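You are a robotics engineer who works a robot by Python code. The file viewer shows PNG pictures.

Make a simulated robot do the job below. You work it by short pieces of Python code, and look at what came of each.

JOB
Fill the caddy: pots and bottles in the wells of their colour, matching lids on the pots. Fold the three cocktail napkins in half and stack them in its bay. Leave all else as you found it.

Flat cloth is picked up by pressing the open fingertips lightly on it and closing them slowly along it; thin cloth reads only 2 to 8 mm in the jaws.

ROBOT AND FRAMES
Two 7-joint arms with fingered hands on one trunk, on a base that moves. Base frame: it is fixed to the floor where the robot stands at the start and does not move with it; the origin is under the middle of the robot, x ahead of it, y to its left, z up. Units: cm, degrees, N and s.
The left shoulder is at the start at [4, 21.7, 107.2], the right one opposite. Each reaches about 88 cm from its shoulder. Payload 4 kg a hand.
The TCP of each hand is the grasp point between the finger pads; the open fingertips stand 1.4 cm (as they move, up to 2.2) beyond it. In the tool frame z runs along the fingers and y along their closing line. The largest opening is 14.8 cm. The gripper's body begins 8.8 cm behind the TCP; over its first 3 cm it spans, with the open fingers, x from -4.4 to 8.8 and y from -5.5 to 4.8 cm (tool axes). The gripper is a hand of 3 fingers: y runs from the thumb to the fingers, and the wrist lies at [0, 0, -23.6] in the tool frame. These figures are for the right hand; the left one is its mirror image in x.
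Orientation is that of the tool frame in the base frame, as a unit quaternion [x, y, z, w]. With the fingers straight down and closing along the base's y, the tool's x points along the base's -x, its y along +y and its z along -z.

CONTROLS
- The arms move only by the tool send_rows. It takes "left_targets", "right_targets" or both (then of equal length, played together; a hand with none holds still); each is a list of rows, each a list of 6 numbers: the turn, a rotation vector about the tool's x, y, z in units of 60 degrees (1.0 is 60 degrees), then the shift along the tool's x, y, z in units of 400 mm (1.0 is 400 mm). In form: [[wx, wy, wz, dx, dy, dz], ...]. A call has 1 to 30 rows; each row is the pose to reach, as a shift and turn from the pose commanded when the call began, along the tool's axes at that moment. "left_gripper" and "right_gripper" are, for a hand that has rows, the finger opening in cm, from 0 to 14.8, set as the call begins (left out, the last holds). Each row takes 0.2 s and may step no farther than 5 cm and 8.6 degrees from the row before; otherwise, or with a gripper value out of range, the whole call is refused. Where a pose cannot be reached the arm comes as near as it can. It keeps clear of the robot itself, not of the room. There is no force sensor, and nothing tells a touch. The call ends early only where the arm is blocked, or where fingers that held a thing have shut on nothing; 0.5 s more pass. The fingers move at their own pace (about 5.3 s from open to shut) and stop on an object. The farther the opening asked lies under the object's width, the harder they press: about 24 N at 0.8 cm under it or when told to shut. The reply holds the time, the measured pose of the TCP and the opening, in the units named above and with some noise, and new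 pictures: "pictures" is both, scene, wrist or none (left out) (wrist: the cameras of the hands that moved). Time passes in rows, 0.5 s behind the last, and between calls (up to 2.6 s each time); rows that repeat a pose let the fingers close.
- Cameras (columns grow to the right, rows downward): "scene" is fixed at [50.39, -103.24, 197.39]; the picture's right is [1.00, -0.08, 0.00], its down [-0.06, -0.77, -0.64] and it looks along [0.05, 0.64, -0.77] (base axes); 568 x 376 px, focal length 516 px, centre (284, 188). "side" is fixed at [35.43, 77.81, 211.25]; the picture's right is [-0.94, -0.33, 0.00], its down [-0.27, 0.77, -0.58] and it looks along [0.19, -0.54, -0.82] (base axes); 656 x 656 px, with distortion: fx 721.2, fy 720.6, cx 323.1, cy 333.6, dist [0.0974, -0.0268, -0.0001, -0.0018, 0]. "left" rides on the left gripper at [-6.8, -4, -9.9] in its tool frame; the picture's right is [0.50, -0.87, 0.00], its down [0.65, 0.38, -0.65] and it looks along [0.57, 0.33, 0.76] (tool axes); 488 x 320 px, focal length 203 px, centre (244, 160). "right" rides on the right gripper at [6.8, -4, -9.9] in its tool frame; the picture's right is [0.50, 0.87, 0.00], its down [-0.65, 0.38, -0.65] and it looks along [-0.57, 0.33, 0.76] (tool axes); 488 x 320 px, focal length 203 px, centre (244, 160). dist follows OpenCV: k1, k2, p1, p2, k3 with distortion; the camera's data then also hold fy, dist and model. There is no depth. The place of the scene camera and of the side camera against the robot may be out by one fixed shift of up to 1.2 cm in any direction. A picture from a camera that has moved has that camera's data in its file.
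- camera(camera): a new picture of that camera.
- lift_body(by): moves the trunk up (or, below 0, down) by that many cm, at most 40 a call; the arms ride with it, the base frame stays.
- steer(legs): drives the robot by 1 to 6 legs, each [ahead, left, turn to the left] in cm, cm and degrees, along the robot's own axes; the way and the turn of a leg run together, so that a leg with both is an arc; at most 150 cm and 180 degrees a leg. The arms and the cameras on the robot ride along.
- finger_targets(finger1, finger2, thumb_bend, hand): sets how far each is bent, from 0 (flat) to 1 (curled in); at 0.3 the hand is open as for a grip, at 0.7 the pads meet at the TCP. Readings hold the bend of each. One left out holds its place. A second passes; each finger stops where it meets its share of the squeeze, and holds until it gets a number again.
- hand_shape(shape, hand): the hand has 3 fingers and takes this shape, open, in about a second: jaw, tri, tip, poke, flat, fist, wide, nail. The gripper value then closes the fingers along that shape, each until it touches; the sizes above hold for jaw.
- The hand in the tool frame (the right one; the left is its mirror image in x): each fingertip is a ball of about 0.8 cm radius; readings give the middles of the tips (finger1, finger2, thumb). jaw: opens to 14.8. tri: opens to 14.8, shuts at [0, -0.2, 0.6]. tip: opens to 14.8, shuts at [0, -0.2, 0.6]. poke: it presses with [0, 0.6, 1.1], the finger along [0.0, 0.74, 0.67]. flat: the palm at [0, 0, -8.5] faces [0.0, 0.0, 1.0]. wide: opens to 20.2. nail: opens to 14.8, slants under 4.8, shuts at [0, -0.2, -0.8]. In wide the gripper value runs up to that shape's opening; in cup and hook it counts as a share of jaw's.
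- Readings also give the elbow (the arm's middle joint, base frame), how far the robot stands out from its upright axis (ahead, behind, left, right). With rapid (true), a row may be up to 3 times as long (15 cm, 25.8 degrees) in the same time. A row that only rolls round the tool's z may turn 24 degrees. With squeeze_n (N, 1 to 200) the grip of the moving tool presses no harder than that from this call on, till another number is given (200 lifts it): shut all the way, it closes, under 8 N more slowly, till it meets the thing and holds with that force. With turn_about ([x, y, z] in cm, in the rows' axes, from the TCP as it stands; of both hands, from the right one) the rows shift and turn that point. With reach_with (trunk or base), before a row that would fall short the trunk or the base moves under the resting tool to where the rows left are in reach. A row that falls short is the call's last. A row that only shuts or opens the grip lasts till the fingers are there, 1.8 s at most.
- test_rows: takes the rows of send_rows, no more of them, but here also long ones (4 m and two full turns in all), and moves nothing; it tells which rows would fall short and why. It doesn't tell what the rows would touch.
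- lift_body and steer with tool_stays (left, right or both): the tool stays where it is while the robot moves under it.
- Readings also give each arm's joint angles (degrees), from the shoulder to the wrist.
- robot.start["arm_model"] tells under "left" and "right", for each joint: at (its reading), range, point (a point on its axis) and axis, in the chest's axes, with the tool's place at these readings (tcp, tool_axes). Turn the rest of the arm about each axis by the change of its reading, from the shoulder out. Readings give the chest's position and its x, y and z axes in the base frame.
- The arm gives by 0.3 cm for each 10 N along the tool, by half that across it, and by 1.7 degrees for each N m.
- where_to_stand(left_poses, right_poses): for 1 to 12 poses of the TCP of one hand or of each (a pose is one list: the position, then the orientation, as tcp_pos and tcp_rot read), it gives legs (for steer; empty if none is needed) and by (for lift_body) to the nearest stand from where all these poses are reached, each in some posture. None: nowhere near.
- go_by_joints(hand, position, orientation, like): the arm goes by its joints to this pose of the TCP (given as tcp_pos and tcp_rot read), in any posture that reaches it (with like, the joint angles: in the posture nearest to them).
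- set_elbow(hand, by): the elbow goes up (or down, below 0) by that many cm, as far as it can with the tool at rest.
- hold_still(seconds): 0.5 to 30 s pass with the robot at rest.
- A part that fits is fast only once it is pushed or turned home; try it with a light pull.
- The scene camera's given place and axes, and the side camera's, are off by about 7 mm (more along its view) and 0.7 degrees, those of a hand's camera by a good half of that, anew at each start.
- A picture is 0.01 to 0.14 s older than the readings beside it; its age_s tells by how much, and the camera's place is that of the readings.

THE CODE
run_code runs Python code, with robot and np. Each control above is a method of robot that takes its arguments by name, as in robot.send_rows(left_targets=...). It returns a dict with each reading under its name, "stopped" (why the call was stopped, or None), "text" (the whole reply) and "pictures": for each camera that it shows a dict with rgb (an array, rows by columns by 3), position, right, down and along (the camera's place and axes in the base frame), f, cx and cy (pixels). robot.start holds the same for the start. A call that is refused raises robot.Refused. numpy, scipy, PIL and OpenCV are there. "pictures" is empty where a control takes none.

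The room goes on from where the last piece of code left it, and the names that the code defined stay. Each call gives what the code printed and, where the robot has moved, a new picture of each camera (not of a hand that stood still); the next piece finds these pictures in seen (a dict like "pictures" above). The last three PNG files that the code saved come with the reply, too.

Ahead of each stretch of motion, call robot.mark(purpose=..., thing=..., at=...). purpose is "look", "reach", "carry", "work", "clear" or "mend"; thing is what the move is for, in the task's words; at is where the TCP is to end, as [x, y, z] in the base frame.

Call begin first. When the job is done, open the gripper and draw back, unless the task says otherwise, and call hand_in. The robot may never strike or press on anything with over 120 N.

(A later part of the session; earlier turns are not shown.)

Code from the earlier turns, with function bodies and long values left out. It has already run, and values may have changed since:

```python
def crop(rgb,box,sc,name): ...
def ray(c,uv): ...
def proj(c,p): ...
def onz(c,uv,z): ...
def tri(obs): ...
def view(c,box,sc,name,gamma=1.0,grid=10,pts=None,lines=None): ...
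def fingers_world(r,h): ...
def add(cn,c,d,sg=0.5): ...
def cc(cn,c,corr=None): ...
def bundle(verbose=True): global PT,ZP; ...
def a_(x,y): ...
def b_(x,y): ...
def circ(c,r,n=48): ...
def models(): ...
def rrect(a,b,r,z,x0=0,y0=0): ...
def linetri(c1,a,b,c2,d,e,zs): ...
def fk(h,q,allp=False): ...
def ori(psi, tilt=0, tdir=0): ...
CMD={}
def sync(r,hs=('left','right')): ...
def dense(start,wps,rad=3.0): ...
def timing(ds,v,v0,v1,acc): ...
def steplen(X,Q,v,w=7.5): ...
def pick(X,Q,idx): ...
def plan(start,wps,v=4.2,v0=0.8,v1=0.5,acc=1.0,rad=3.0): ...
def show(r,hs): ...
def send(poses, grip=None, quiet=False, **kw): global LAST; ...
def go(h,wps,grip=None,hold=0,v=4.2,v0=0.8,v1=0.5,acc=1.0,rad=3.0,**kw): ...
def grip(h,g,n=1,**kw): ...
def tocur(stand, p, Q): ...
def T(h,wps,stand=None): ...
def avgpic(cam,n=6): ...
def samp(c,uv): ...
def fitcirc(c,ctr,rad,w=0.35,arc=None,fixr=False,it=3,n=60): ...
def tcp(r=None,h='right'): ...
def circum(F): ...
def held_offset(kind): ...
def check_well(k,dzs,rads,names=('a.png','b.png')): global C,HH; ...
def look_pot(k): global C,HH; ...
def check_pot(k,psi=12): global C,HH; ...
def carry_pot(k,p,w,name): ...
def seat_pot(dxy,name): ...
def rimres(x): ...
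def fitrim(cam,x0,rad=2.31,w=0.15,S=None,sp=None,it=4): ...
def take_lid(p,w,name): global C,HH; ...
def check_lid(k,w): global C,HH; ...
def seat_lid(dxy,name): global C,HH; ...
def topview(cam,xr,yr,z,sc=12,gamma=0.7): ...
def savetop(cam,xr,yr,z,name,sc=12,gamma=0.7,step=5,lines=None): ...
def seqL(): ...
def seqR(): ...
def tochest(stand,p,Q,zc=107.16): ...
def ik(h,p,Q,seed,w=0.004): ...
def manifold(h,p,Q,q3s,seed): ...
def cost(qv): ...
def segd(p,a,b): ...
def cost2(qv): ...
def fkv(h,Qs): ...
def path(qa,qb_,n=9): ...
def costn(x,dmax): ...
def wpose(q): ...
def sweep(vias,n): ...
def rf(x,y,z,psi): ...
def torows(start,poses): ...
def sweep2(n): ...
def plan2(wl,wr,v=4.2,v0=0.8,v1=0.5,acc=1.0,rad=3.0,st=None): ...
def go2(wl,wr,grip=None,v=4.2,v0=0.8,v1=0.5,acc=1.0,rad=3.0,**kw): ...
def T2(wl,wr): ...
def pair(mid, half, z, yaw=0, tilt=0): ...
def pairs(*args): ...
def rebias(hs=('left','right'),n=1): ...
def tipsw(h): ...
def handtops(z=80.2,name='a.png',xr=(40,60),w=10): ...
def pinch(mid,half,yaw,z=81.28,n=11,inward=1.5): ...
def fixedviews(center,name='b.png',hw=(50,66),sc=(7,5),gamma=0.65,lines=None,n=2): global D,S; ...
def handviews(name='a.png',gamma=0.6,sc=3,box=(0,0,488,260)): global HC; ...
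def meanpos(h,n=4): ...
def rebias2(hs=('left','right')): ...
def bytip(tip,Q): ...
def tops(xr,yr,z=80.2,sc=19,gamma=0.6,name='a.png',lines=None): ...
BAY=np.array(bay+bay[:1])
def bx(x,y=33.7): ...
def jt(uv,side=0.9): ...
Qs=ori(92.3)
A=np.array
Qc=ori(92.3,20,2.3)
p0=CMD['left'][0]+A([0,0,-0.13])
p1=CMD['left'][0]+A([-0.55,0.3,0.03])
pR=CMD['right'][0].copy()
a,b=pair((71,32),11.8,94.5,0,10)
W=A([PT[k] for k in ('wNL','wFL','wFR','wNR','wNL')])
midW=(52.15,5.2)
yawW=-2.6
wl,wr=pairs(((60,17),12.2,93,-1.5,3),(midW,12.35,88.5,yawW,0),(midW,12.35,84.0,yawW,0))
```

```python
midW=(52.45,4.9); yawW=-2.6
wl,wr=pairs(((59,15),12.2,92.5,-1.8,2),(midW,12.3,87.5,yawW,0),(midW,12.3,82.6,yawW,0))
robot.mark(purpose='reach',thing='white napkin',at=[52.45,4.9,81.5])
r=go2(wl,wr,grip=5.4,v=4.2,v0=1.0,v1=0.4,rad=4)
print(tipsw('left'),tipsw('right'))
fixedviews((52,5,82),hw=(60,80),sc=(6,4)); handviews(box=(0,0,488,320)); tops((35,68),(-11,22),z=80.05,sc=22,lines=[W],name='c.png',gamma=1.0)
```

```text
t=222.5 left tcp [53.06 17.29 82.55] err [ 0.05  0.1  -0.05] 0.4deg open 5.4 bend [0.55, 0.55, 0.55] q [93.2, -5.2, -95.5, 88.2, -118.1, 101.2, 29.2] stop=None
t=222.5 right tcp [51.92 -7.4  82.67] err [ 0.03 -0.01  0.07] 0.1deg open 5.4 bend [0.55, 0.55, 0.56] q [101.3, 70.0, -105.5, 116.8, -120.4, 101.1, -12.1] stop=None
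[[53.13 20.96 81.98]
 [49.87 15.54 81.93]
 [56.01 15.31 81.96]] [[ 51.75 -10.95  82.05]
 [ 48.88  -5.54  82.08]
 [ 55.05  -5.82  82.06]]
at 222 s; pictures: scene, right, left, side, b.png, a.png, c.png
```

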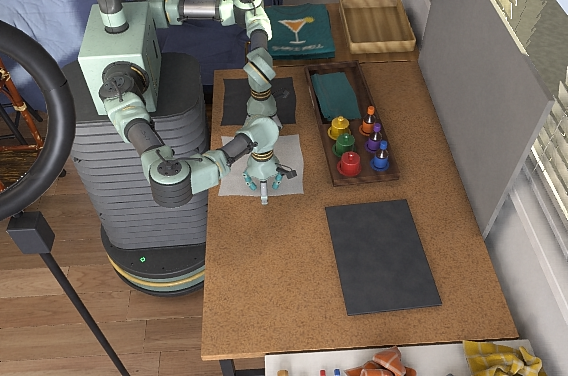

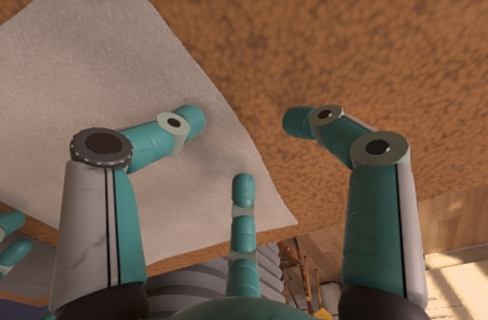

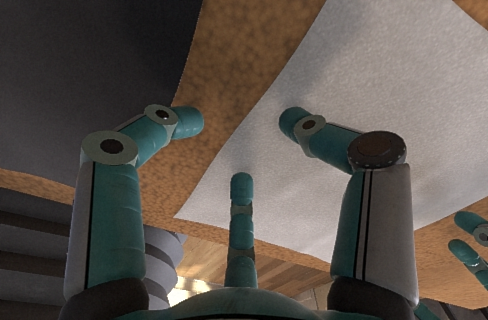

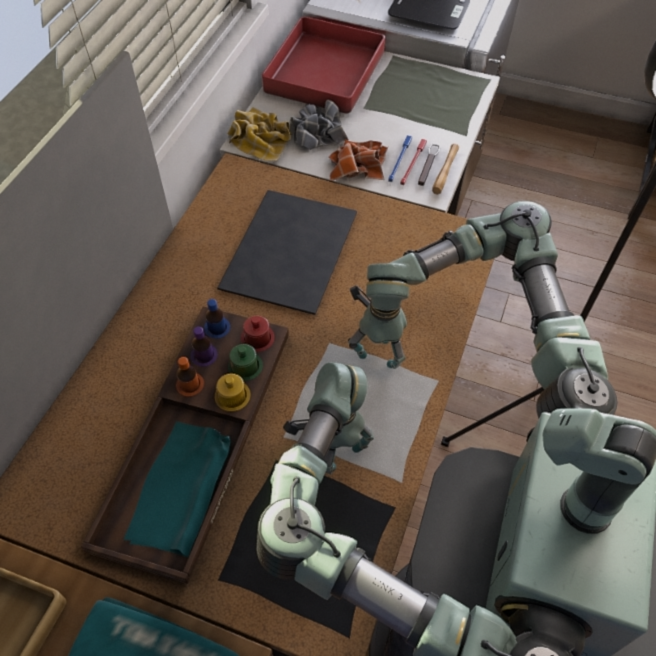

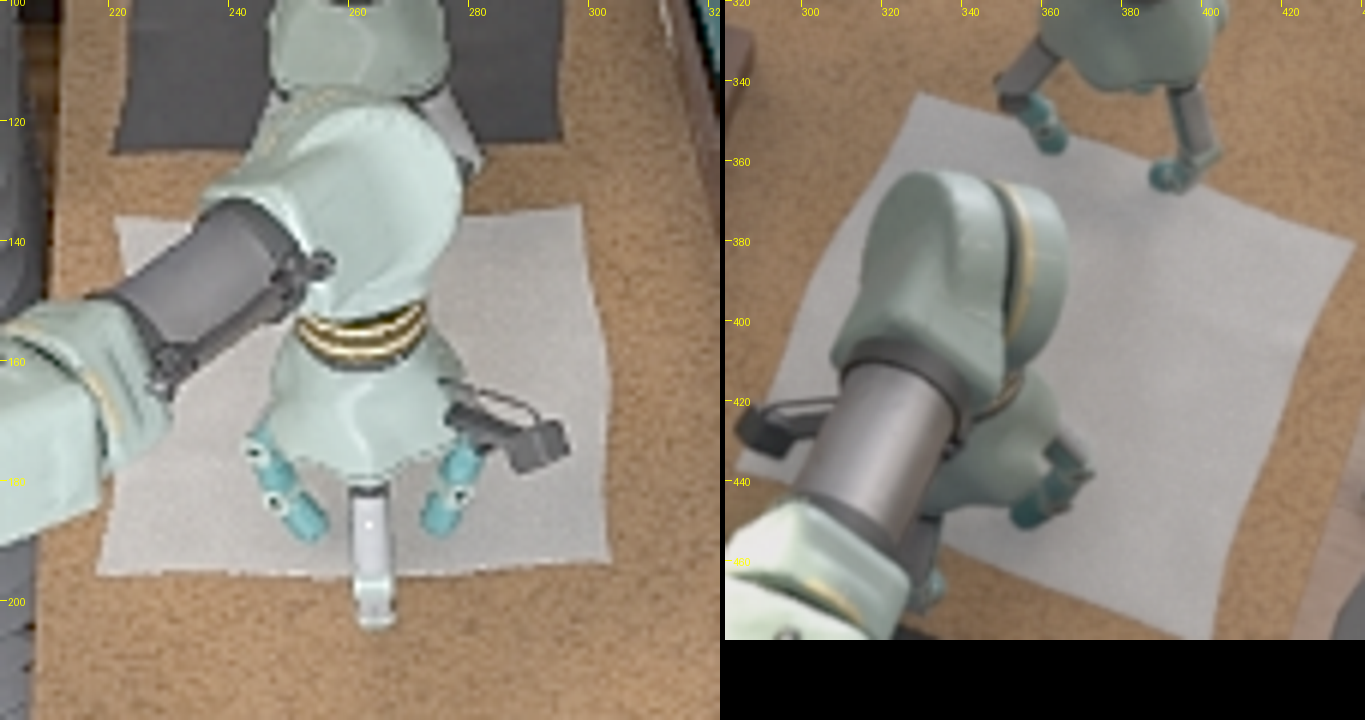

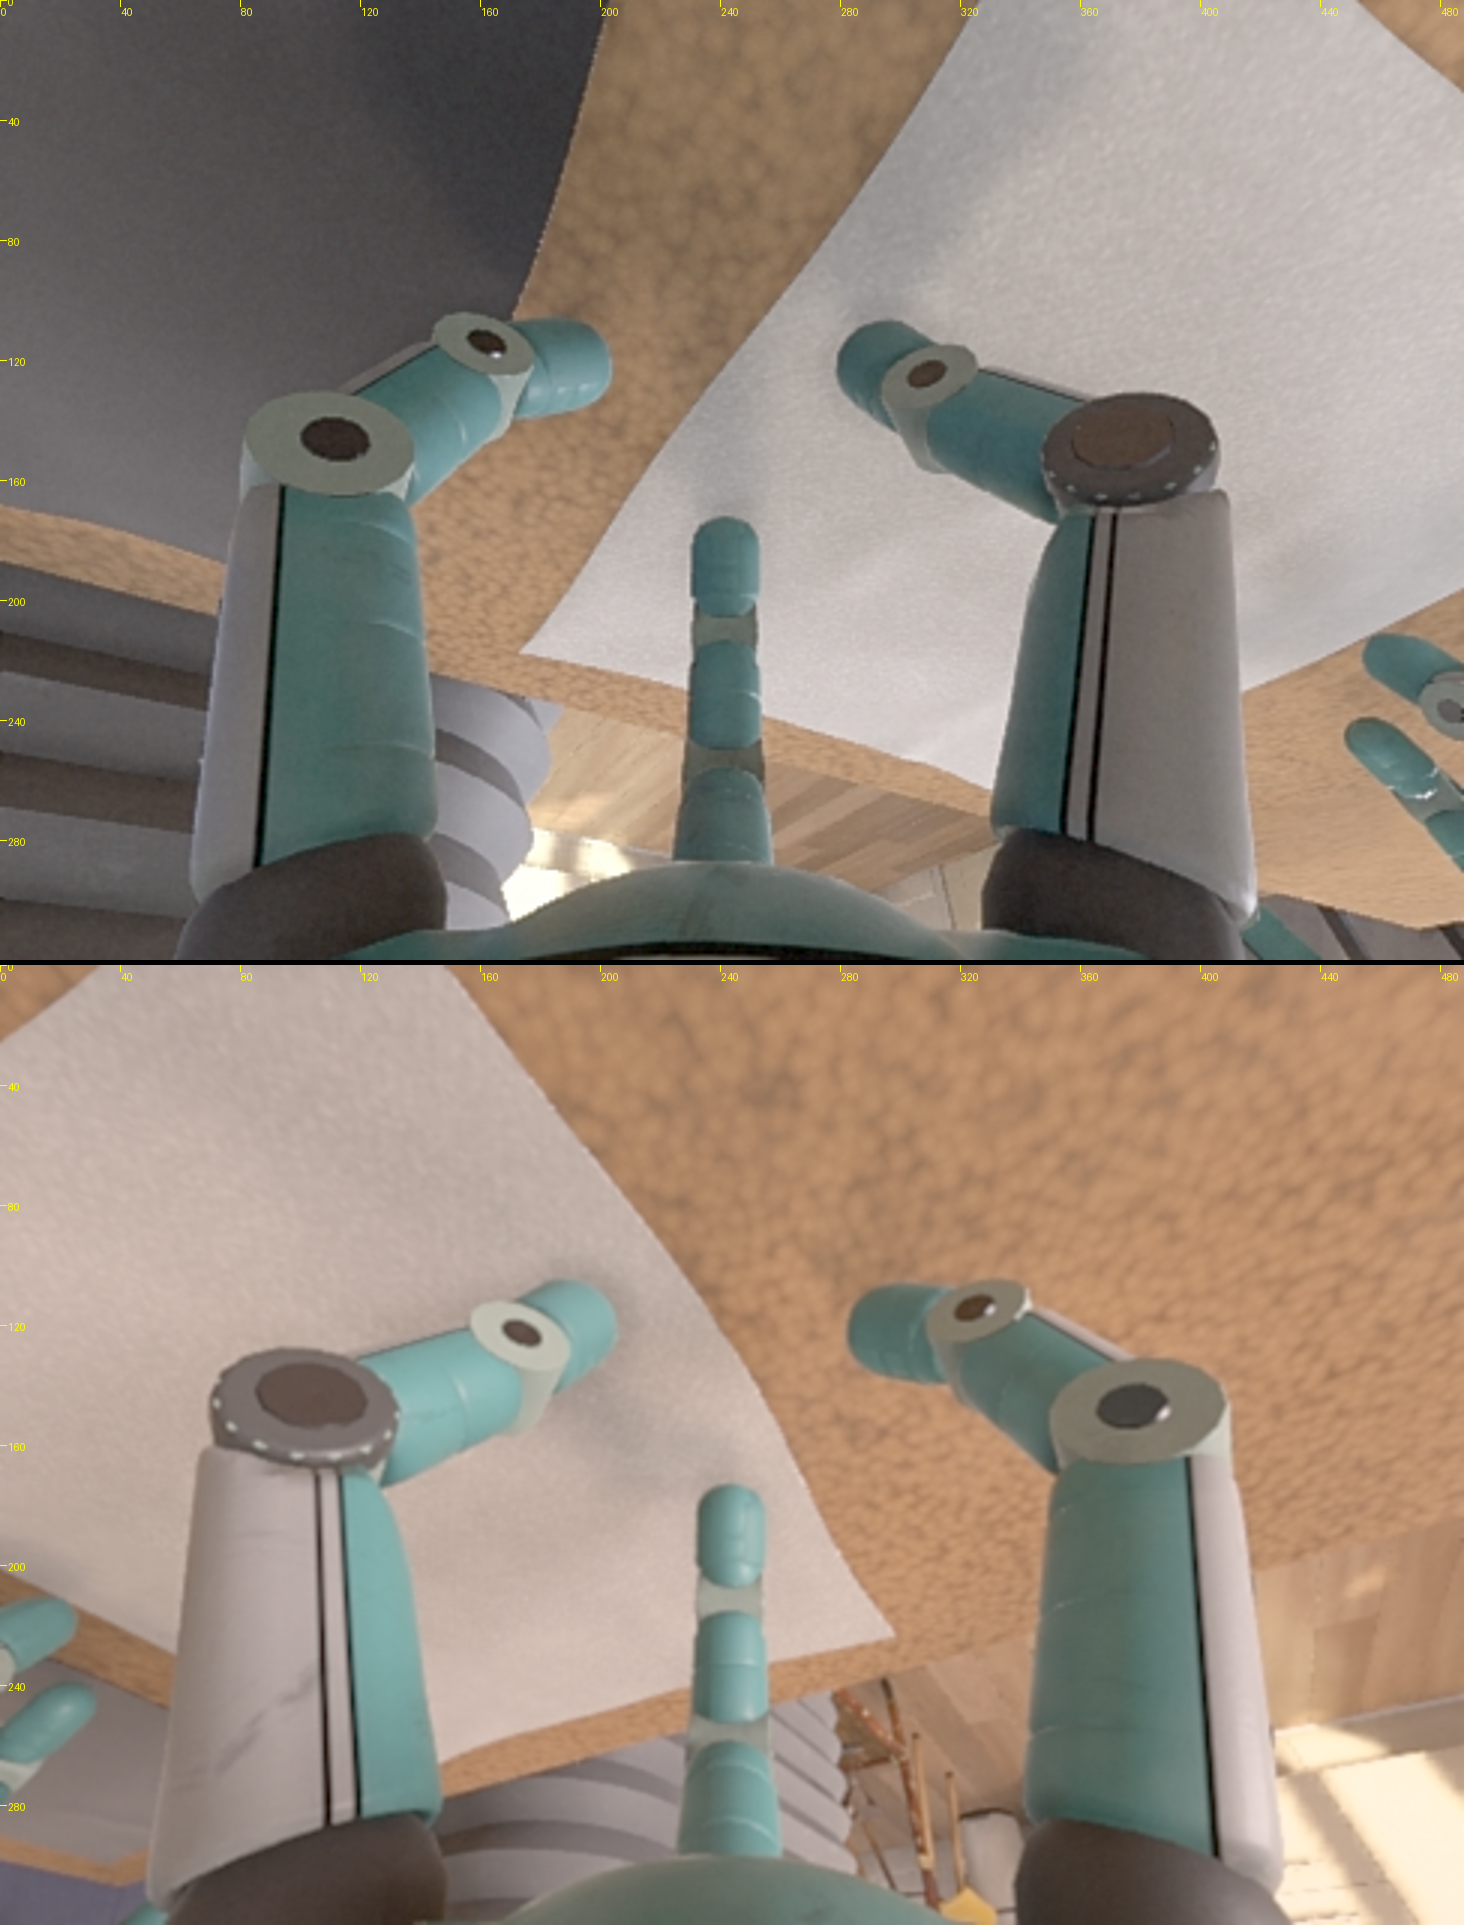

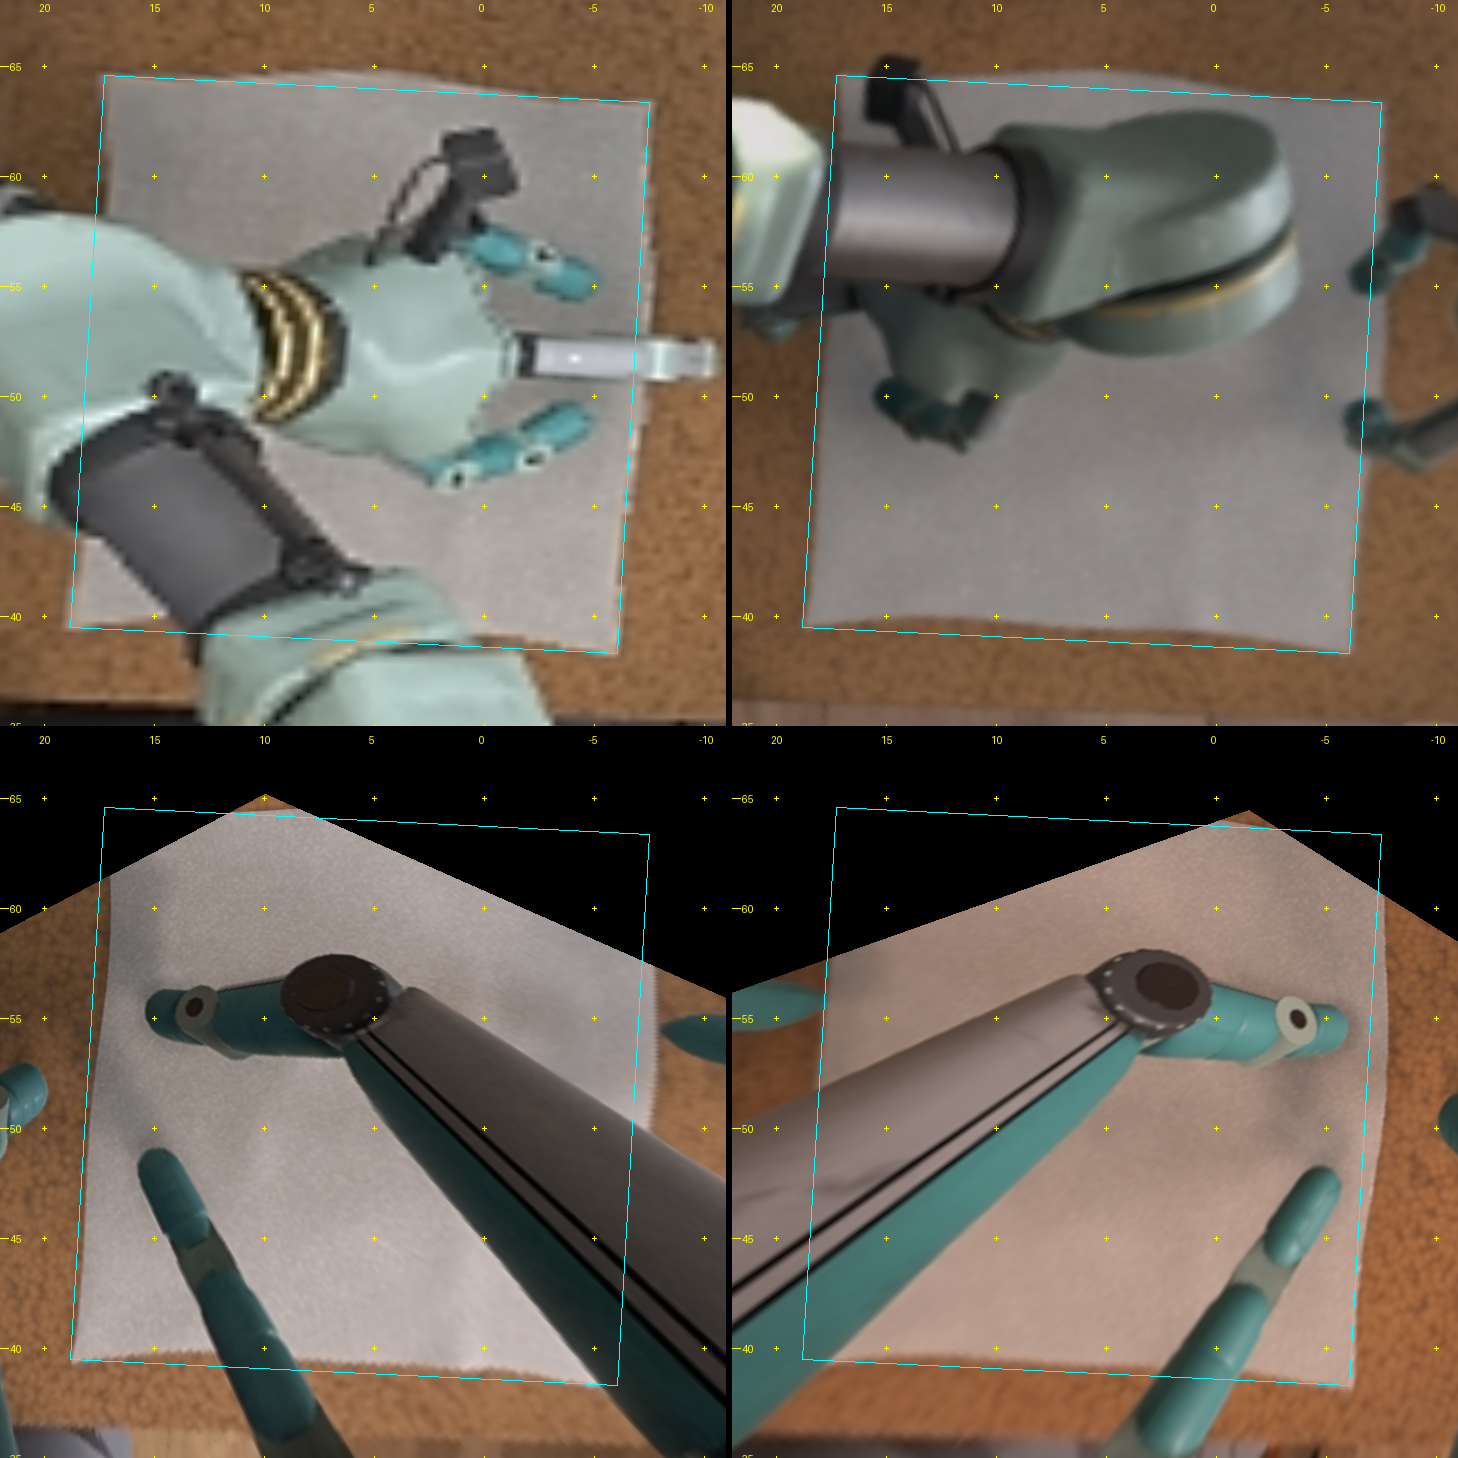

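```python
rebias()
L=[pair(midW,12.3,z,yawW) for z in (82.1,81.7,81.45)]
r=send({'left':[a for a,b in L],'right':[b for a,b in L]})
print(tipsw('left'),tipsw('right'))
```

```text
t=223.6 left tcp [52.97 17.21 81.57] err [-0.04  0.02  0.12] 0.4deg open 5.4 bend [0.55, 0.55, 0.55] q [92.2, -5.4, -96.2, 88.0, -118.8, 100.4, 29.6] stop=None
t=223.6 right tcp [51.94 -7.33 81.57] err [0.05 0.06 0.12] 0.2deg open 5.4 bend [0.55, 0.56, 0.56] q [99.5, 69.9, -105.6, 116.7, -120.8, 99.3, -11.1] stop=None
[[53.04 20.88 81.  ]
 [49.88 15.49 80.99]
 [55.92 15.23 80.98]] [[ 51.77 -10.88  80.94]
 [ 48.9   -5.47  80.97]
 [ 55.08  -5.75  80.97]]
at 224 s; pictures: scene, right, left, side
```

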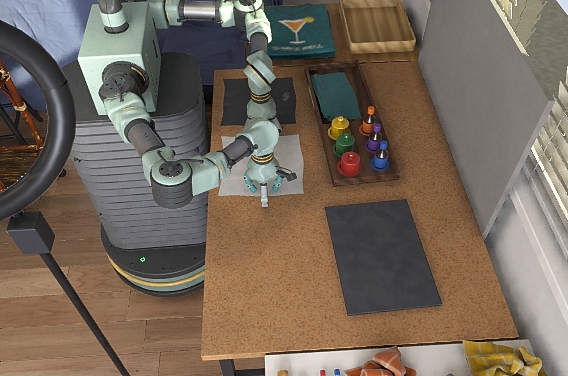

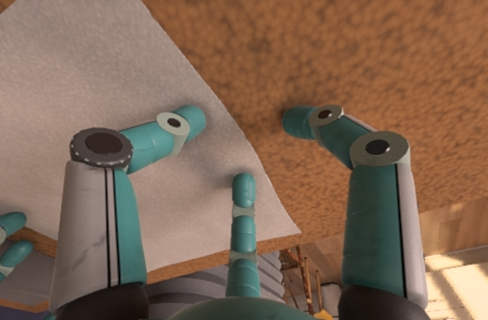

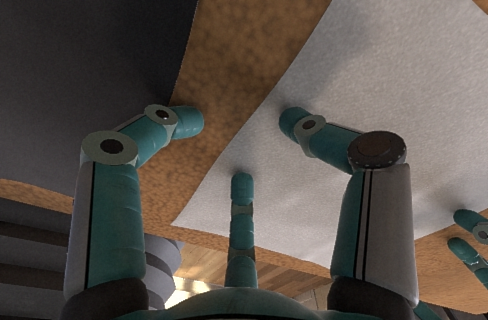

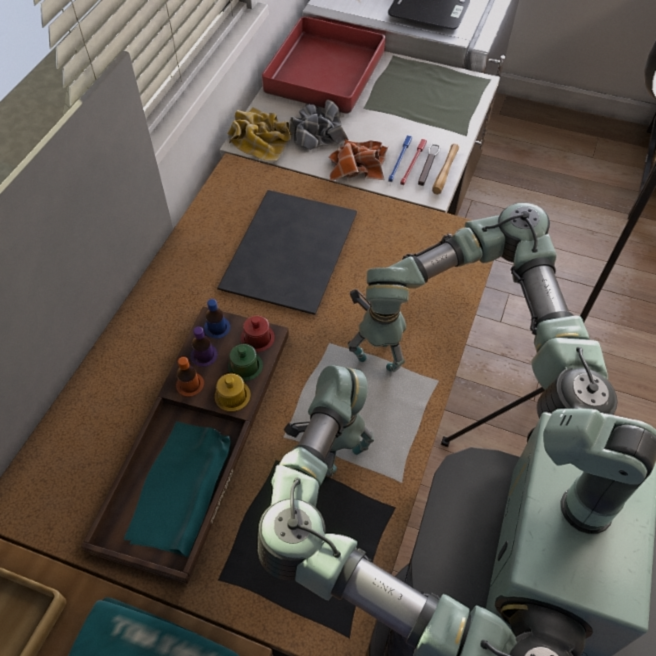

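```python
robot.mark(purpose='work',thing='white napkin',at=[52.45,4.9,81.45])
r=pinch(midW,12.3,yawW,z=81.44,n=10,inward=1.35)
print(tipsw('left'),tipsw('right'))
fixedviews((52,5,82),hw=(60,80),sc=(6,4)); handviews(box=(60,40,428,260))
```

```text
t=226.6 left tcp [52.9  15.78 81.64] err [-0.05 -0.06  0.2 ] 0.4deg open 0.0 bend [0.7, 0.69, 0.7] q [91.7, -7.6, -95.4, 85.3, -119.4, 101.4, 28.7] stop=None
t=226.6 right tcp [52.06 -6.04 81.65] err [ 0.11 -0.    0.21] 0.4deg open 0.24 bend [0.69, 0.71, 0.7] q [99.1, 68.4, -105.0, 117.7, -121.1, 99.4, -8.6] stop=None
[[52.98 16.39 80.95]
 [51.93 15.35 81.02]
 [53.33 15.54 80.97]] [[51.67 -6.83 81.  ]
 [51.18 -5.55 81.65]
 [52.52 -5.76 81.07]]
at 230 s; pictures: scene, right, left, side, b.png, a.png
```

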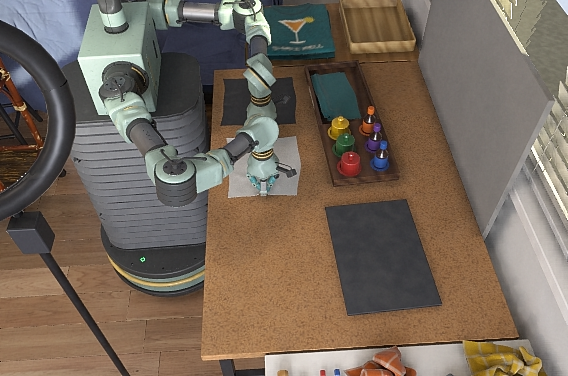

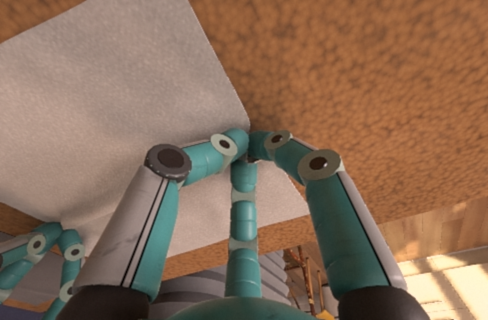

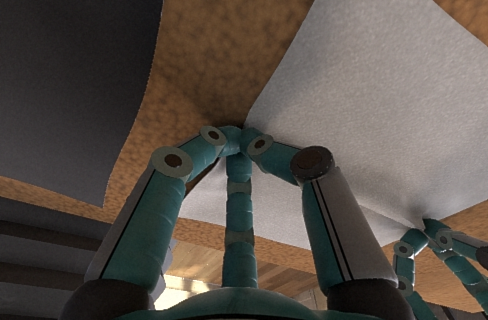

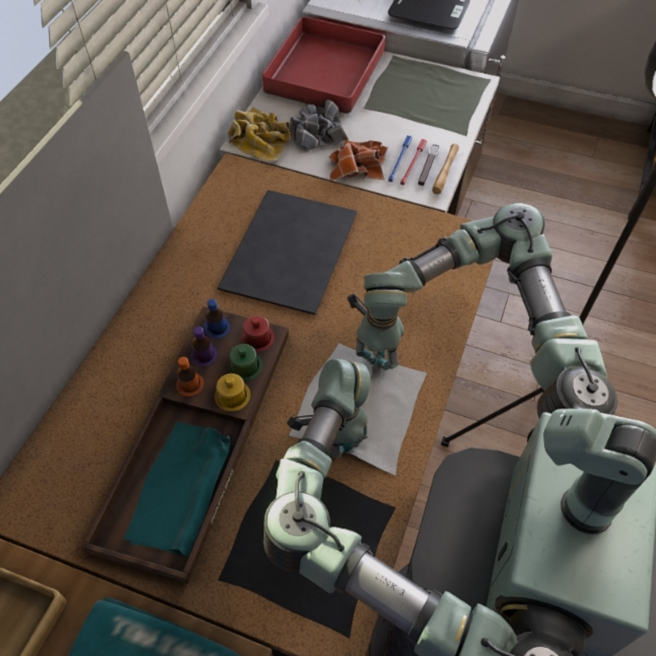

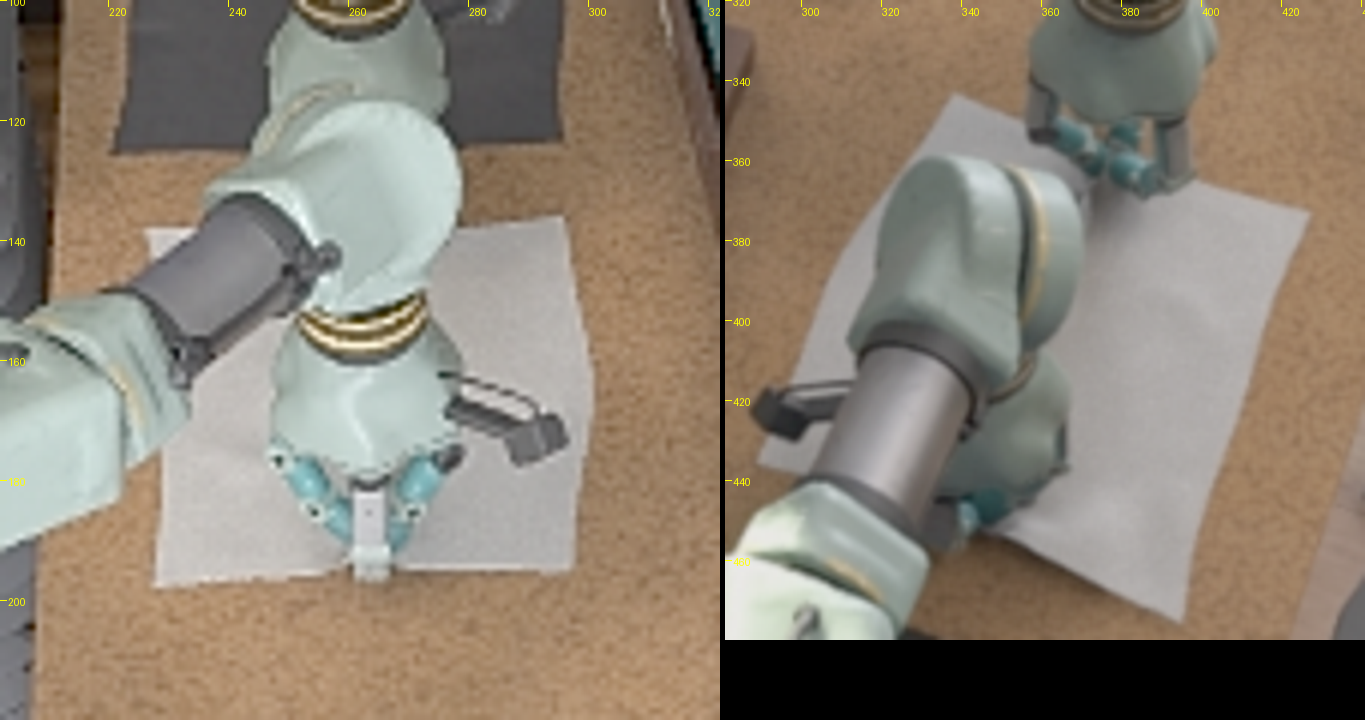

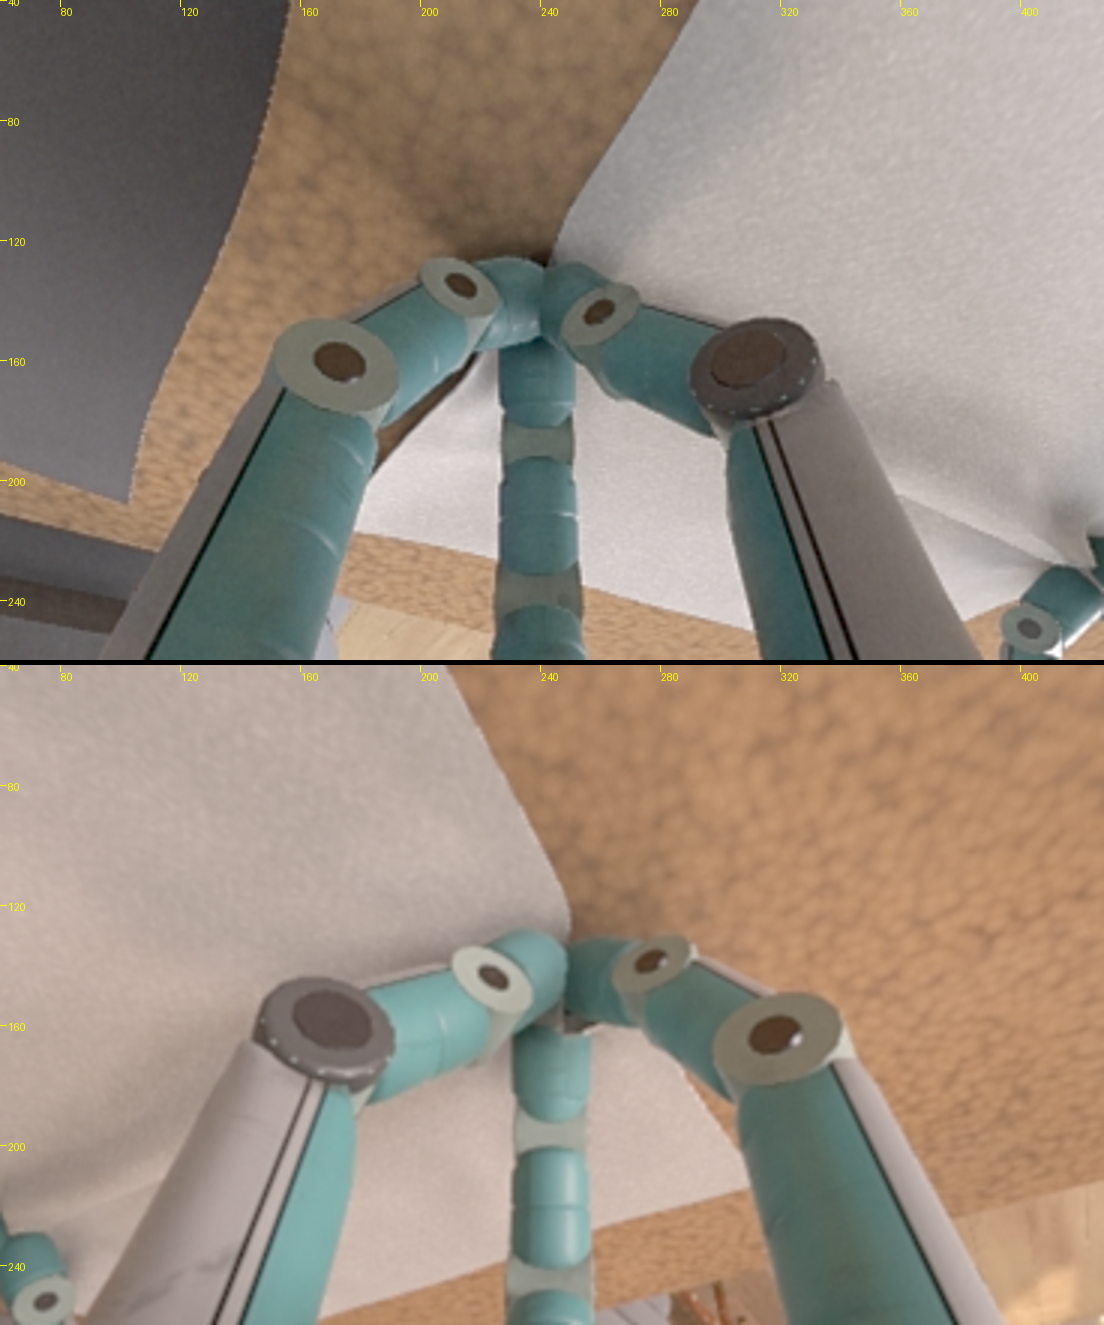

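```python
tops((35,68),(-11,22),z=80.05,sc=22,lines=[W],name='c.png',gamma=1.0)
robot.mark(purpose='work',thing='white napkin',at=[52.45,4.9,85.5])
L=[pair(midW,10.95,z,yawW) for z in (81.8,82.3,83.0,83.8,84.7,85.5)]
r=send({'left':[a for a,b in L],'right':[b for a,b in L]})
fixedviews((52,5,82),hw=(60,80),sc=(6,4)); handviews(box=(0,40,488,300))
```

```text
t=232.2 left tcp [52.93 15.81 85.52] err [-0.02 -0.03  0.02] 0.4deg open 0.0 bend [0.7, 0.69, 0.7] q [95.9, -7.4, -93.3, 85.4, -116.6, 104.1, 27.3] stop=None
t=232.2 right tcp [51.98 -6.01 85.45] err [ 0.03  0.03 -0.05] 0.1deg open 0.19 bend [0.7, 0.71, 0.7] q [104.0, 68.5, -103.6, 117.8, -119.4, 105.6, -11.8] stop=None
at 236 s; pictures: scene, right, left, side, c.png, b.png, a.png
```

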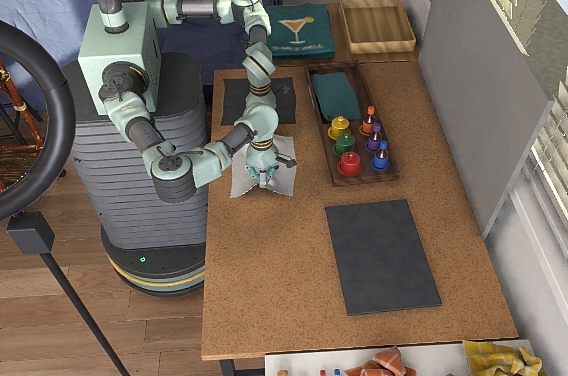

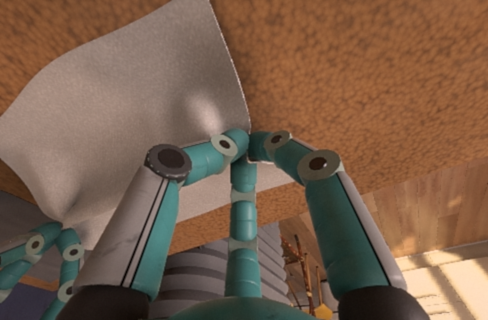

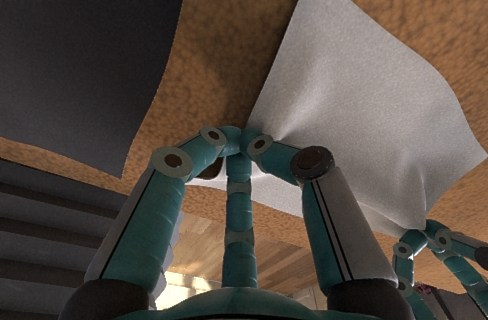

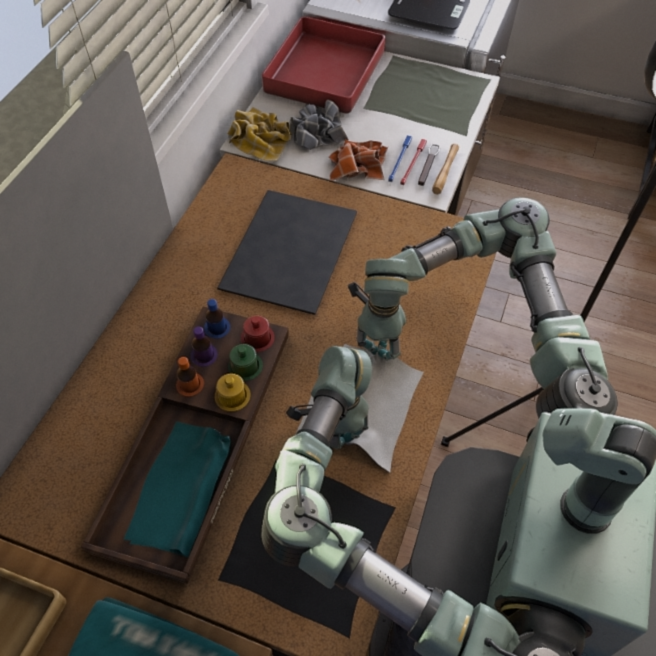

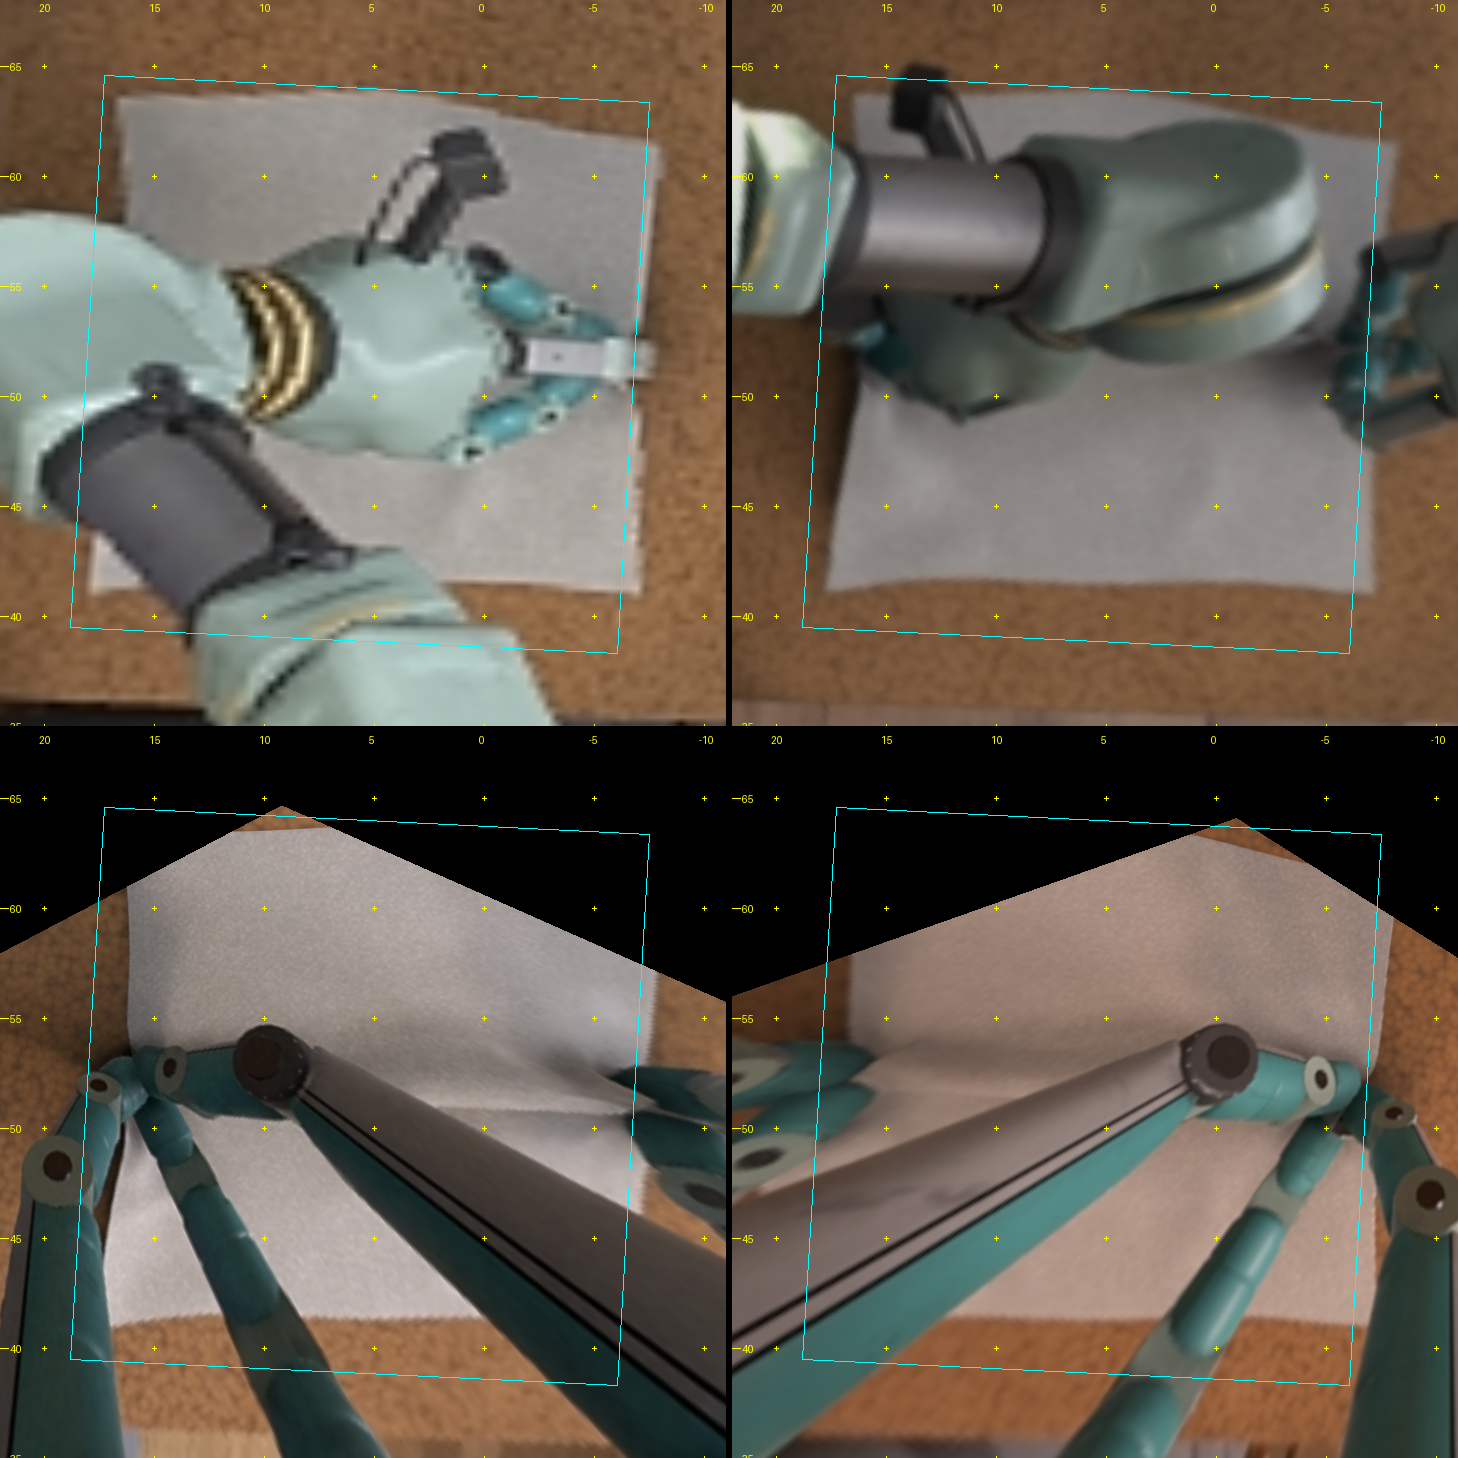

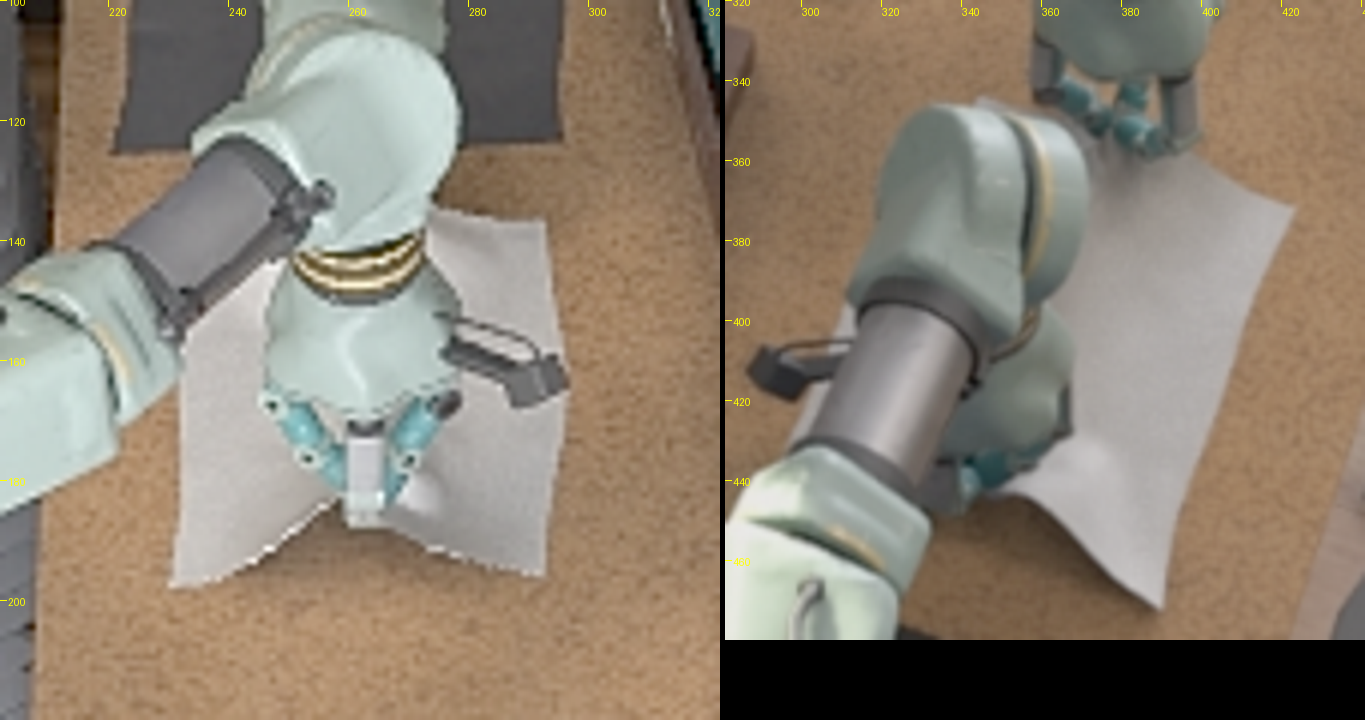

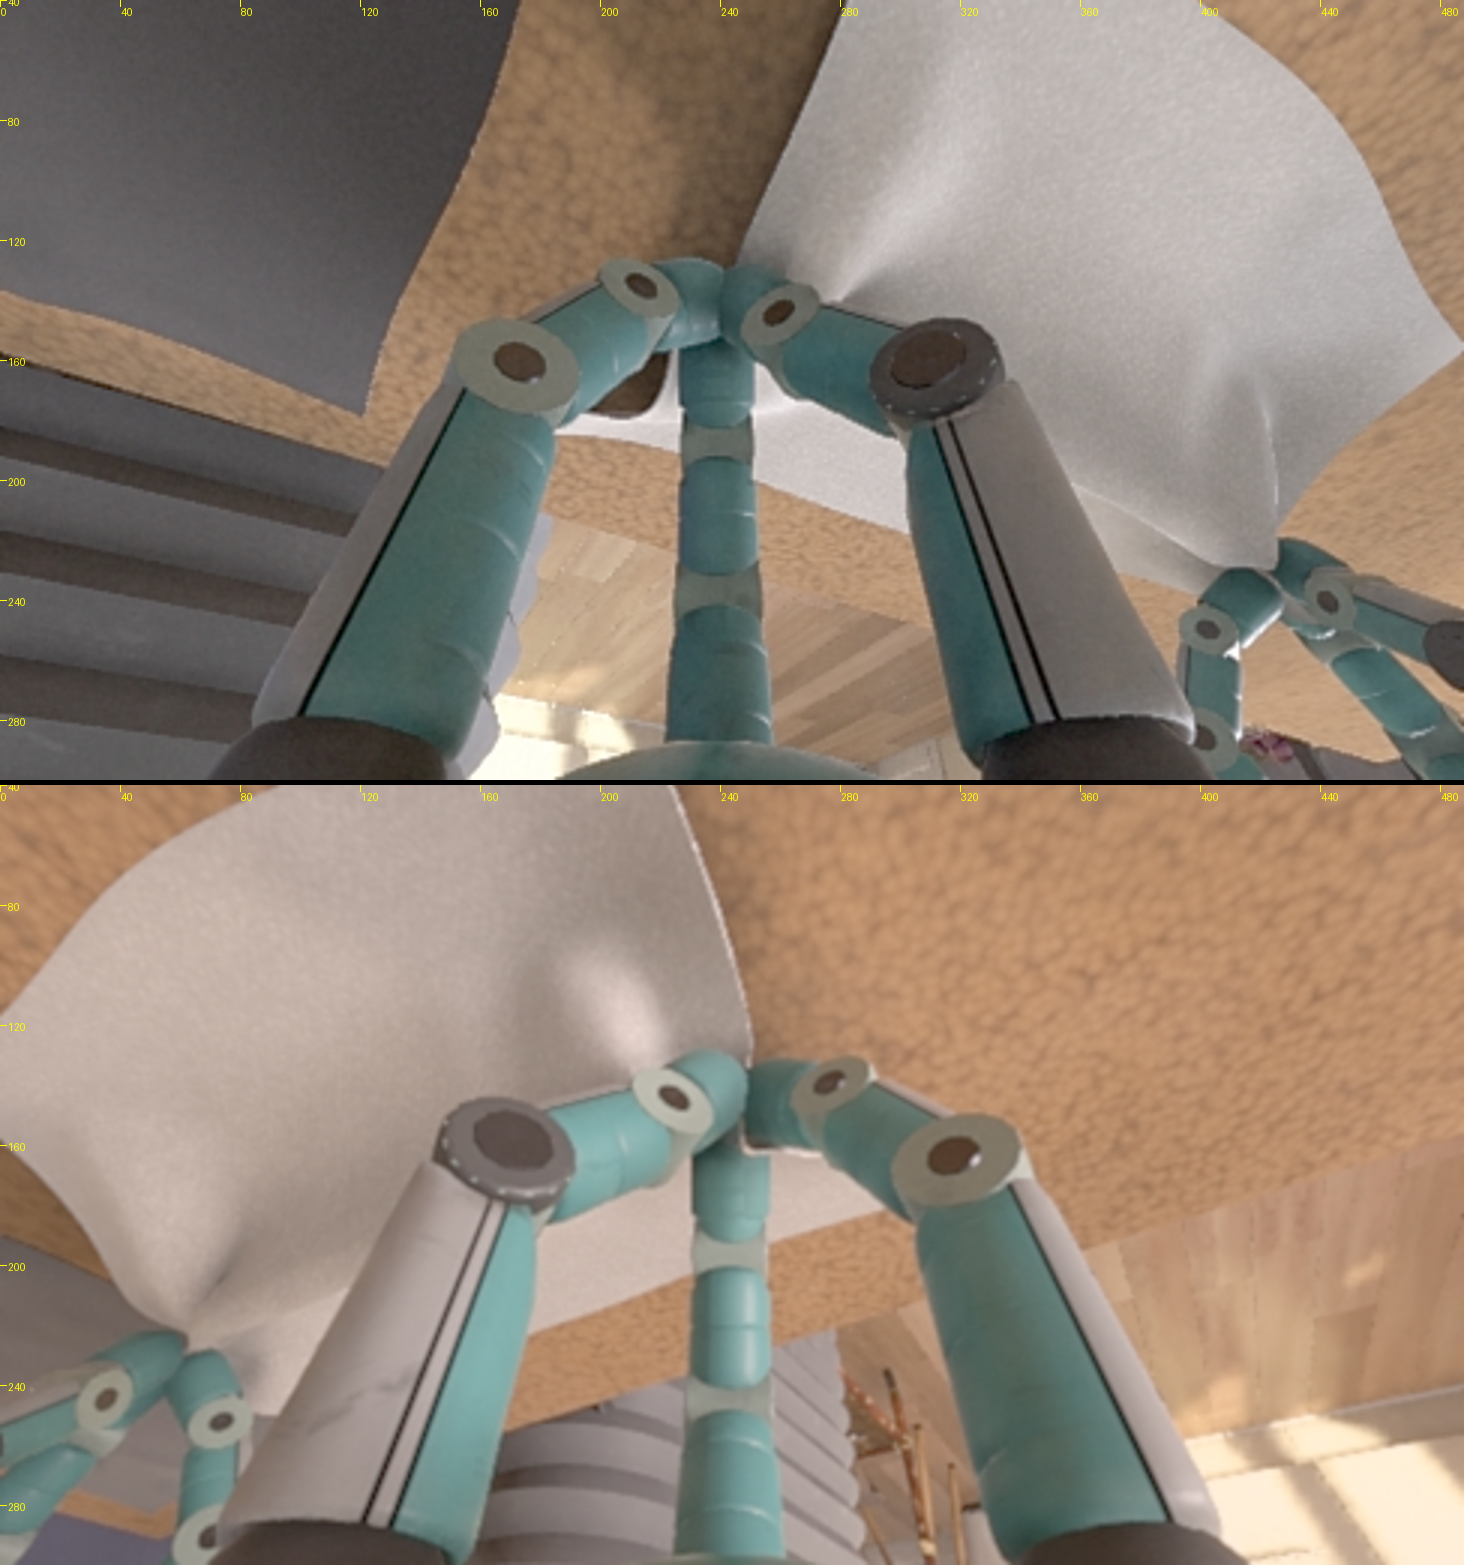

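```python
HALF=11.0
wl,wr=pairs((midW,10.95,91,yawW,0),((53,7),HALF,97.5,yawW,0),((64,33),HALF,98,2.3,8),((83,33.9),HALF,98.3,2.3,37),((92.5,34.4),HALF,96,2.3,54))
print(T2(wl,wr))
```

```text
every row is in reach
left fingertips at the last pose, as now bent (base frame): [[92.5, 46.0, 95.6], [91.9, 45.2, 94.9], [92.7, 45.2, 96.1]]
right fingertips at the last pose, as now bent (base frame): [[93.2, 22.7, 95.3], [92.4, 23.9, 95.2], [93.6, 23.7, 96.0]]
at 239 s; pictures: scene, side
```

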